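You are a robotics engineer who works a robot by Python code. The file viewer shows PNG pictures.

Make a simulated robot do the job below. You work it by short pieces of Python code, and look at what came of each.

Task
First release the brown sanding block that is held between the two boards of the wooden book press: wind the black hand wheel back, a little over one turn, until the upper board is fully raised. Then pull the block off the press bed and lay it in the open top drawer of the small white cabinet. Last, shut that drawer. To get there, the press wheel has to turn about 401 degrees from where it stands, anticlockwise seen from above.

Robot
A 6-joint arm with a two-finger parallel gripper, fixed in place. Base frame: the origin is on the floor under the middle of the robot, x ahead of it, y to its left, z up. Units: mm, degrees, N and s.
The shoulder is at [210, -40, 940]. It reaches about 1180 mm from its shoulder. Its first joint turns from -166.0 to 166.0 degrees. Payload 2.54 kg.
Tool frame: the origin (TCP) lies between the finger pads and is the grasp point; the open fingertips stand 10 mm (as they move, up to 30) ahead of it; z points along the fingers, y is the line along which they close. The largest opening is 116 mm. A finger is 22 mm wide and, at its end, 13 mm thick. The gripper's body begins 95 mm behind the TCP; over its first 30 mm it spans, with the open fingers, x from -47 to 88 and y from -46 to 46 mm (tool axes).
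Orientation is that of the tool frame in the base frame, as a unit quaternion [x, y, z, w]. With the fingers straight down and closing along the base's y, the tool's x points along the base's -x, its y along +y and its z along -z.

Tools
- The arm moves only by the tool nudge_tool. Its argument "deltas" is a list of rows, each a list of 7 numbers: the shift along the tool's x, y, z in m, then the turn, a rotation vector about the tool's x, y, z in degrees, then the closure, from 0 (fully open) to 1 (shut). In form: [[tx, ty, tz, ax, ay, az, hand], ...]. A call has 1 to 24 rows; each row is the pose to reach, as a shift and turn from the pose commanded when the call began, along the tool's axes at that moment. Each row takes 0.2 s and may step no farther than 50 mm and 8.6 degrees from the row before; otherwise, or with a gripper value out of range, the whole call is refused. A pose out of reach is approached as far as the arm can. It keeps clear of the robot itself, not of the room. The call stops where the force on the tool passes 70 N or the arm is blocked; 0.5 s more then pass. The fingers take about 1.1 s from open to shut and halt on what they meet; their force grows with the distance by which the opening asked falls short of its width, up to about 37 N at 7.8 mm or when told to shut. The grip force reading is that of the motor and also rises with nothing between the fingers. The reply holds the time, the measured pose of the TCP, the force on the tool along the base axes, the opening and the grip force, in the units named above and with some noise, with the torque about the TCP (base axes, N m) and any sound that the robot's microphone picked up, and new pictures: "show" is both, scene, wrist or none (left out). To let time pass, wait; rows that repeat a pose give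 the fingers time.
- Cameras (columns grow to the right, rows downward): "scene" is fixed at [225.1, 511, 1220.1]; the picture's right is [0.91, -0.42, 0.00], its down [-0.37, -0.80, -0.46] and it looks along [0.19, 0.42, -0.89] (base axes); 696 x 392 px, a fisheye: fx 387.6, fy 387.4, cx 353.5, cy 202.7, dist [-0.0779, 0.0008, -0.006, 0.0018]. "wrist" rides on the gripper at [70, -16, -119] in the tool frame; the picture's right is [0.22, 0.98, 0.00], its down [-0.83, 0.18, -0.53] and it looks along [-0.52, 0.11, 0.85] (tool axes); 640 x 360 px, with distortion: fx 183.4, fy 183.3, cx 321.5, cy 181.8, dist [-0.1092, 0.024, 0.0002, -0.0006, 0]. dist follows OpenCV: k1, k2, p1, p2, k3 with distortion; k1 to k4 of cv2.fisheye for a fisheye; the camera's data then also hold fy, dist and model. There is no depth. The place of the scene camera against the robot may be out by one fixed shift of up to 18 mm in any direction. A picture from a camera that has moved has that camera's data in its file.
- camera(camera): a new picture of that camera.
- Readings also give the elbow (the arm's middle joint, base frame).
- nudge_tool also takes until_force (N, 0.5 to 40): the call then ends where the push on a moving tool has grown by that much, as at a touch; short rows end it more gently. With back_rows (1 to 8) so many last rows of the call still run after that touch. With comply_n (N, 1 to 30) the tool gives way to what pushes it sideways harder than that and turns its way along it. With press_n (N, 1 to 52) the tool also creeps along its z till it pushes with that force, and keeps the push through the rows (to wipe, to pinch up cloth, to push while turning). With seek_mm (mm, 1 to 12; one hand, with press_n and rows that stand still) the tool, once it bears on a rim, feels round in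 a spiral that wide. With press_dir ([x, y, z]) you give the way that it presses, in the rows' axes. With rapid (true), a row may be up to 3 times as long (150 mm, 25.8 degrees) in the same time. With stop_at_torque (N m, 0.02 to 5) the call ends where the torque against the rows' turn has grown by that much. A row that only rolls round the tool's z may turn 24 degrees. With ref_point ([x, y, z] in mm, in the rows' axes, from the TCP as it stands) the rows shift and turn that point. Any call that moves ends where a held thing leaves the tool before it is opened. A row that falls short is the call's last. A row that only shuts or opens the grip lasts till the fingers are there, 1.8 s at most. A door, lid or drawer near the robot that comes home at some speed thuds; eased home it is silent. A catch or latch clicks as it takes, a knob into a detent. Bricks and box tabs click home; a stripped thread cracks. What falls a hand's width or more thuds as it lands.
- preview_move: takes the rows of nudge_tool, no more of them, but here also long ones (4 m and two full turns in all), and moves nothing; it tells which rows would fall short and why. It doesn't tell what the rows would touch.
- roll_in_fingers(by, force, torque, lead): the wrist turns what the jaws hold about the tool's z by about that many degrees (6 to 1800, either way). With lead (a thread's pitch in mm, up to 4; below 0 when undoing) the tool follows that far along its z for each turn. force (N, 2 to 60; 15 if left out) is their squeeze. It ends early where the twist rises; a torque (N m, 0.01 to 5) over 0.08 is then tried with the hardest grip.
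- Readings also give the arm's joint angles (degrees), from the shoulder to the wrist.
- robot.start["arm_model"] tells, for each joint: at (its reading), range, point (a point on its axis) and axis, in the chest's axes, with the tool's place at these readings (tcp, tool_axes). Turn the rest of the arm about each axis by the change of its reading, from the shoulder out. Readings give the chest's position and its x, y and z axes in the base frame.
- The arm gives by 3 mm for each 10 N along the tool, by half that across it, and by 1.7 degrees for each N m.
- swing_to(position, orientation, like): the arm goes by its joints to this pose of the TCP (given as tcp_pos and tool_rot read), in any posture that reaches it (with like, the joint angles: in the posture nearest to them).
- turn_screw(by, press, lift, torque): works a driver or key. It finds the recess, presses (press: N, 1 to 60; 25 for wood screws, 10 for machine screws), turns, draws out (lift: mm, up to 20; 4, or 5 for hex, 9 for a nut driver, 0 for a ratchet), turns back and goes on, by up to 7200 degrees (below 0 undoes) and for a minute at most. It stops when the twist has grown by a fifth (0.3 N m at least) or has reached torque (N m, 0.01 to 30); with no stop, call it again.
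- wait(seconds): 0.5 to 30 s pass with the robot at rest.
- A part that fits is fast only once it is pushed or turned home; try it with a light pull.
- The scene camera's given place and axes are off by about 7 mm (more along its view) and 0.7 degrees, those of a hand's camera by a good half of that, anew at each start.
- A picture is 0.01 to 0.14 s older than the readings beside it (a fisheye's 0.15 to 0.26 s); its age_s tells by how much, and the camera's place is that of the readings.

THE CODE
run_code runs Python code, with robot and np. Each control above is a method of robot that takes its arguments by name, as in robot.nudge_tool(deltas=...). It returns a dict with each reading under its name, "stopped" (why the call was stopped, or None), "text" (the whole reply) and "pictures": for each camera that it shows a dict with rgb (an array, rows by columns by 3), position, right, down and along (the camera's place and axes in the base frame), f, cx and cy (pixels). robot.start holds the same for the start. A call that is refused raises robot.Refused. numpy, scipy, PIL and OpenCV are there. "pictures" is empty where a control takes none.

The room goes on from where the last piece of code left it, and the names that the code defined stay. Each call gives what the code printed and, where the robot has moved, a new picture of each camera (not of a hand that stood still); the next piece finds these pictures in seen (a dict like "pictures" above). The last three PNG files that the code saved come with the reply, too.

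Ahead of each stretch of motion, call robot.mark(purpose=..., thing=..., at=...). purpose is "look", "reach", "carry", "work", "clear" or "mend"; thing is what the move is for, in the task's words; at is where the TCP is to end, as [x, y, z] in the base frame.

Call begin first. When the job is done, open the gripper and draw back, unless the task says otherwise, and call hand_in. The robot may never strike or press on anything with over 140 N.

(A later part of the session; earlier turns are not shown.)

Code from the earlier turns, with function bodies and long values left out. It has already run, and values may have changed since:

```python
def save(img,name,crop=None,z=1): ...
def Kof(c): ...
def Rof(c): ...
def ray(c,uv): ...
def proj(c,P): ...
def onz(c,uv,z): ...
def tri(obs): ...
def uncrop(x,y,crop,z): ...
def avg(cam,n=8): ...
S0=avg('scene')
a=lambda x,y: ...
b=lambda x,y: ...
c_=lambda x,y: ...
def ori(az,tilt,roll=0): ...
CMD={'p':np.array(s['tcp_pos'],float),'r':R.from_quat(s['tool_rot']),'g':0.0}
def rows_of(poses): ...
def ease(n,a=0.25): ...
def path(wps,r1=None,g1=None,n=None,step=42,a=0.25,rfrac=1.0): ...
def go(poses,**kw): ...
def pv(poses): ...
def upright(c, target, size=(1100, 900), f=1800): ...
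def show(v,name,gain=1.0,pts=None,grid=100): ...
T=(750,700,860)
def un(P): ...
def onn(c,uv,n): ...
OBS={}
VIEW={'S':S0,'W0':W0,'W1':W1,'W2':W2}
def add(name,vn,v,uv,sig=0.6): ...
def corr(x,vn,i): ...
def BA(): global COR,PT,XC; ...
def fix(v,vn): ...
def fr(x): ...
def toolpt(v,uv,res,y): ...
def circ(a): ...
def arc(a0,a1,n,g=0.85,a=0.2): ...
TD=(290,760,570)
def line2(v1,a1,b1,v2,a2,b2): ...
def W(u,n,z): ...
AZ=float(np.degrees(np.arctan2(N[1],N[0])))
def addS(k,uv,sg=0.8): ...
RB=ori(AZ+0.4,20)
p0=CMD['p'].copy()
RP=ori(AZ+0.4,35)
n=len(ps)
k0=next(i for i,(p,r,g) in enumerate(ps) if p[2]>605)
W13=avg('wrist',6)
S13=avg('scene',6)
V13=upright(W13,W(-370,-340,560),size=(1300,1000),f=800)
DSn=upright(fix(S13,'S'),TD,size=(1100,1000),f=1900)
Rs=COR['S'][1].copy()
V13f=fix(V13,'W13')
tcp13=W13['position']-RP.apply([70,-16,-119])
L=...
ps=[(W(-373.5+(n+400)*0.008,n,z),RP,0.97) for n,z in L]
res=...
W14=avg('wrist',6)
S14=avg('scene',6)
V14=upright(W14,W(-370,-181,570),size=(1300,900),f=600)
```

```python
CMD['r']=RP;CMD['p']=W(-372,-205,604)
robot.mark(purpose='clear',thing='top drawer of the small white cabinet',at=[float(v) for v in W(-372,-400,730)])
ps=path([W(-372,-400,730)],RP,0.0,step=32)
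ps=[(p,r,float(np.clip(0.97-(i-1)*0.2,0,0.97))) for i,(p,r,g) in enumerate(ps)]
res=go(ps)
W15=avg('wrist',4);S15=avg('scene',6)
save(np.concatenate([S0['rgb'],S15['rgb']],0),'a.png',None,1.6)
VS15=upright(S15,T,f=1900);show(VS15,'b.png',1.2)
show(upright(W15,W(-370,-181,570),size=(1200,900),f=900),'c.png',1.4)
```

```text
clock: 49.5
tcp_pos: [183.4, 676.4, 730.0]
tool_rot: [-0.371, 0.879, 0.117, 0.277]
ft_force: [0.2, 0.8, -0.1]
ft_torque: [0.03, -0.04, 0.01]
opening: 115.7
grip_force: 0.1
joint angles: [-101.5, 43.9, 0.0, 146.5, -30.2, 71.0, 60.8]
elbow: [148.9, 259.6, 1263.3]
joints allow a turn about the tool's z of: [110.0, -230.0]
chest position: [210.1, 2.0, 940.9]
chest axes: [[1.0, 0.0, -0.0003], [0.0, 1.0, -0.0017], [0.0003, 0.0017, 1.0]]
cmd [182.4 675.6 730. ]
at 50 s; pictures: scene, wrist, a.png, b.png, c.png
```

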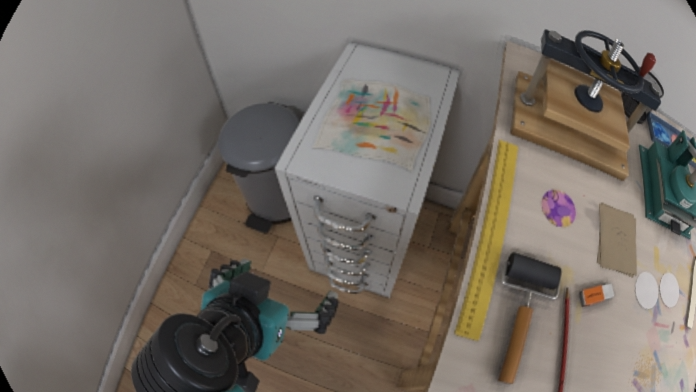

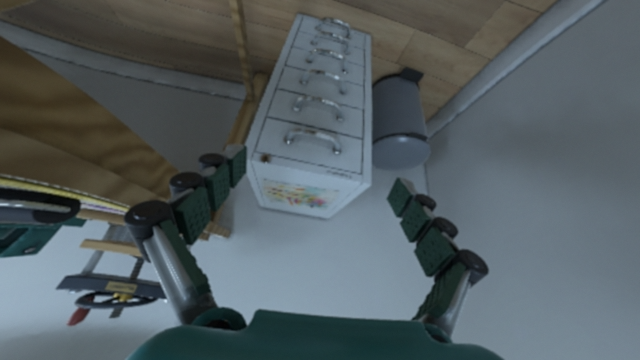

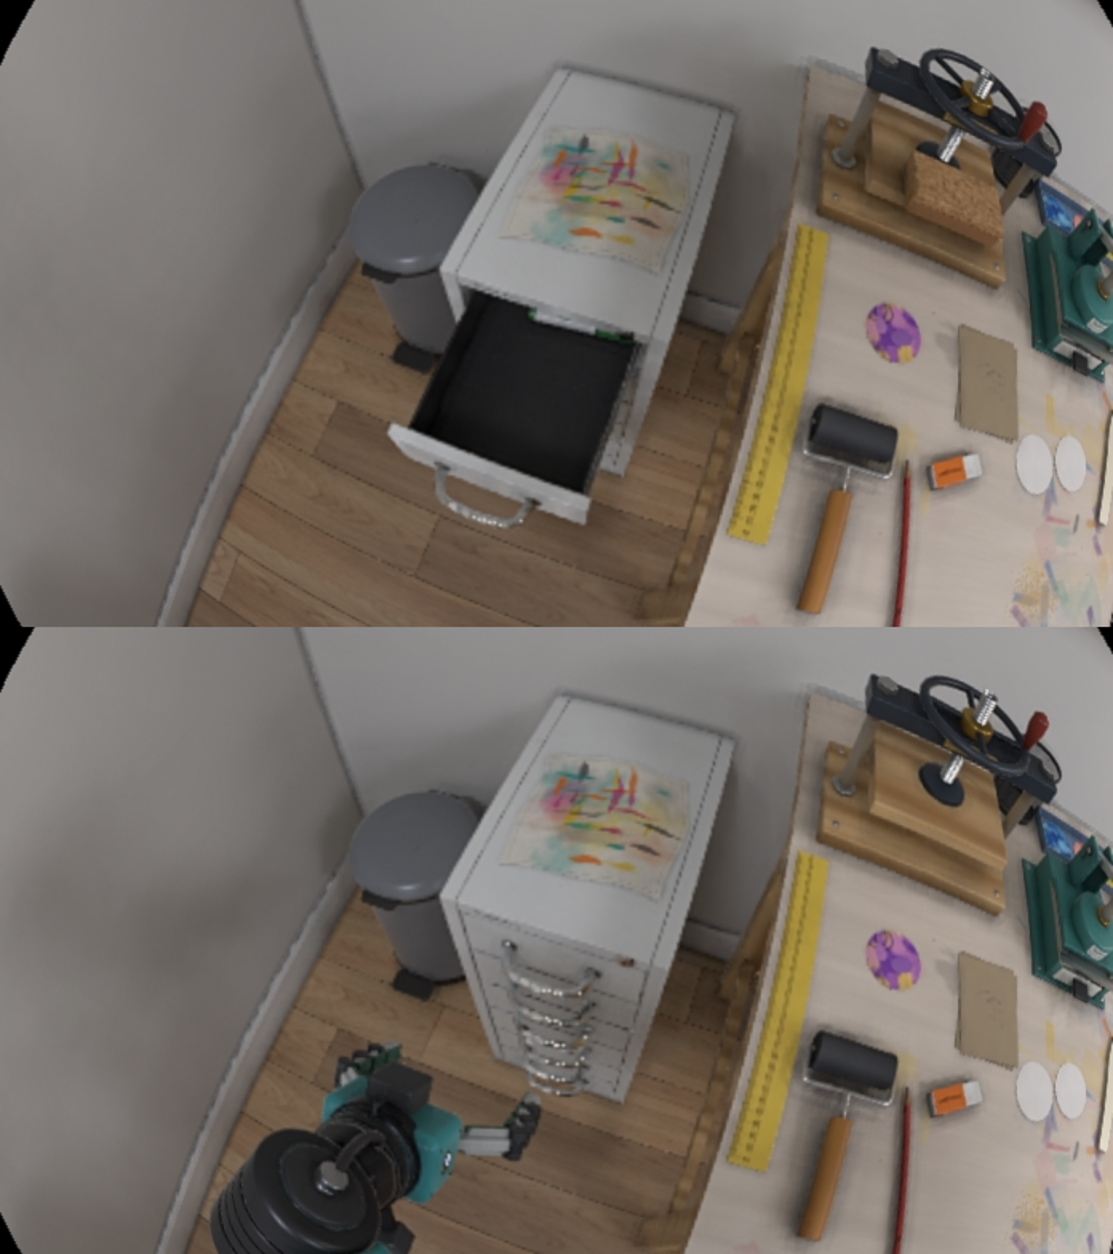

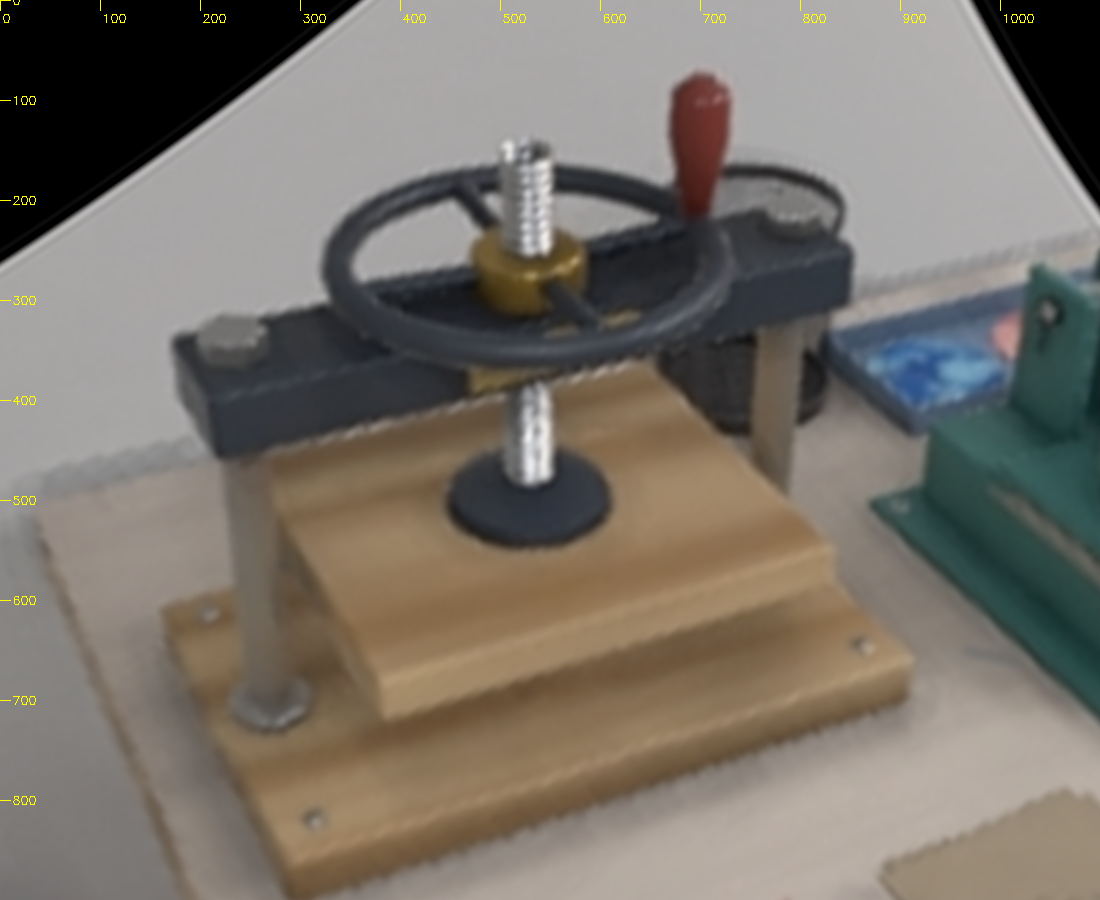

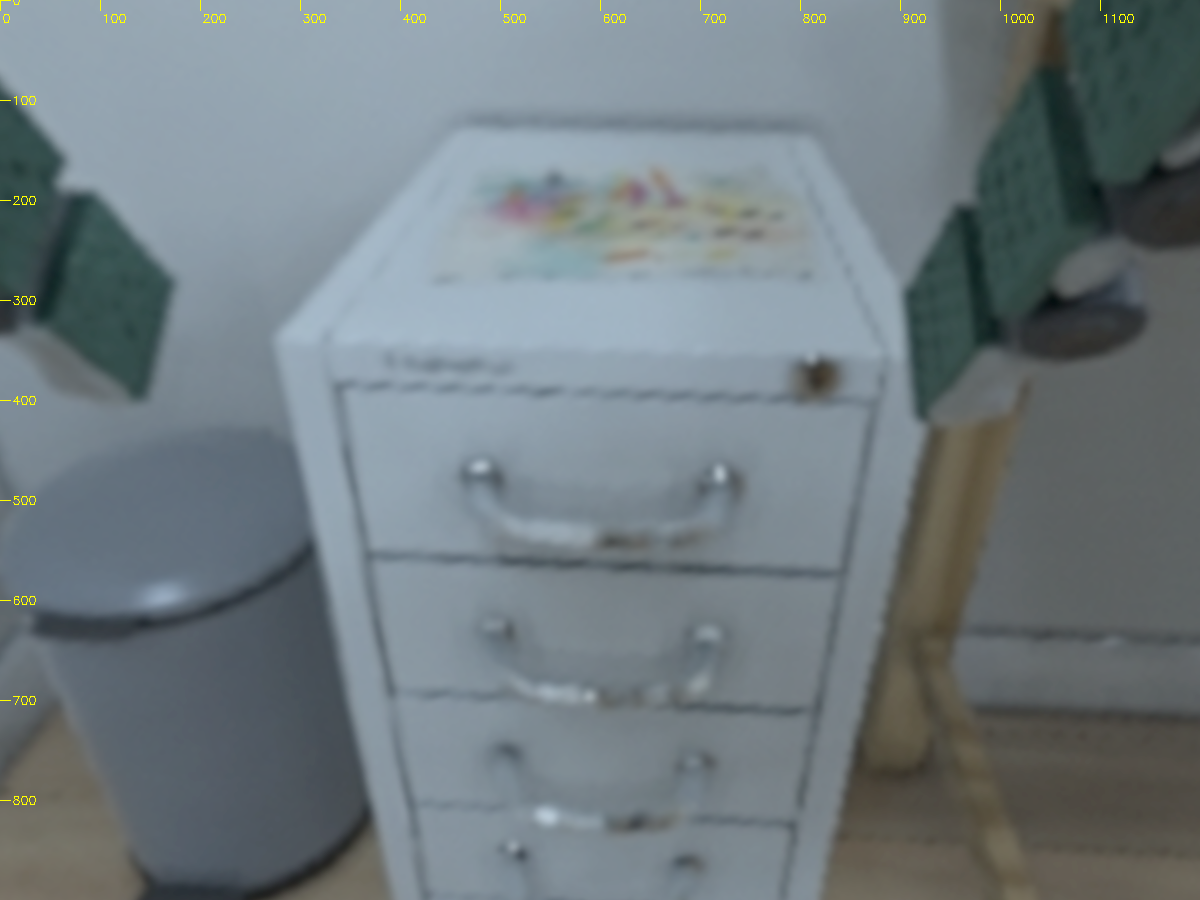

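```python
show(upright(W15,W(0,0,850),size=(1100,800),f=1600),'a.png',1.5)
```

```text
at 50 s; pictures: a.png
```

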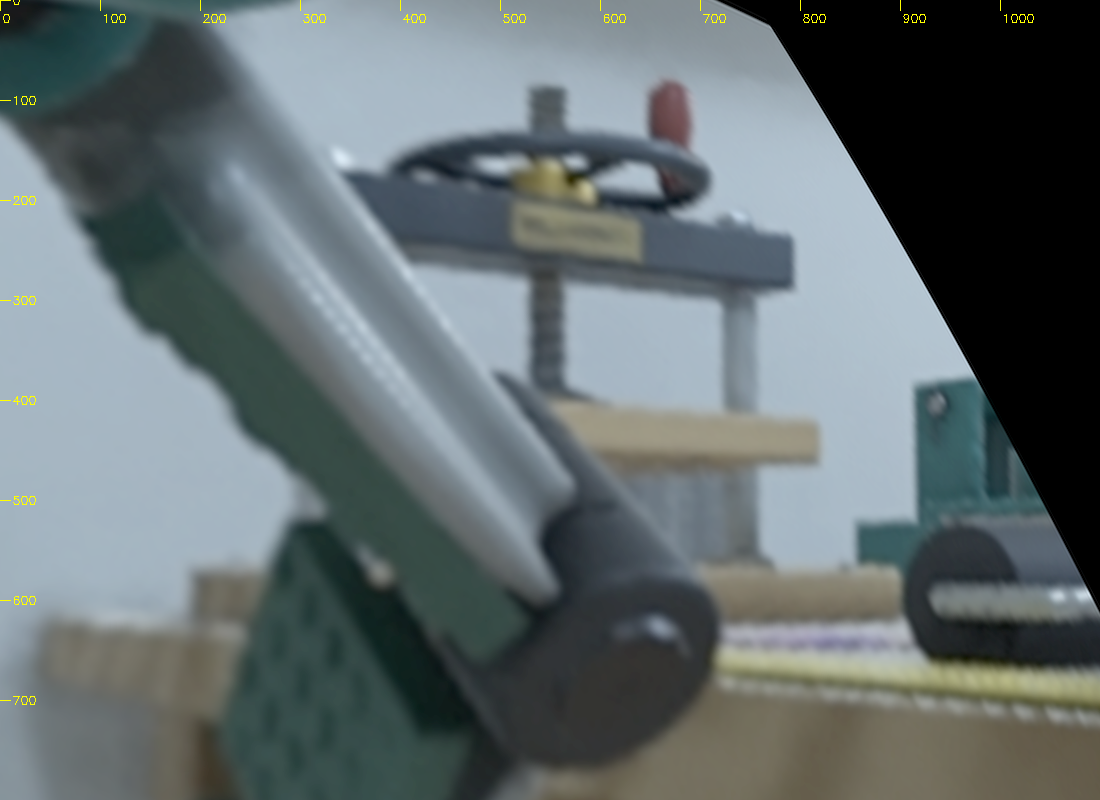

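Request:
hand_in()

```text
Handed in.
```

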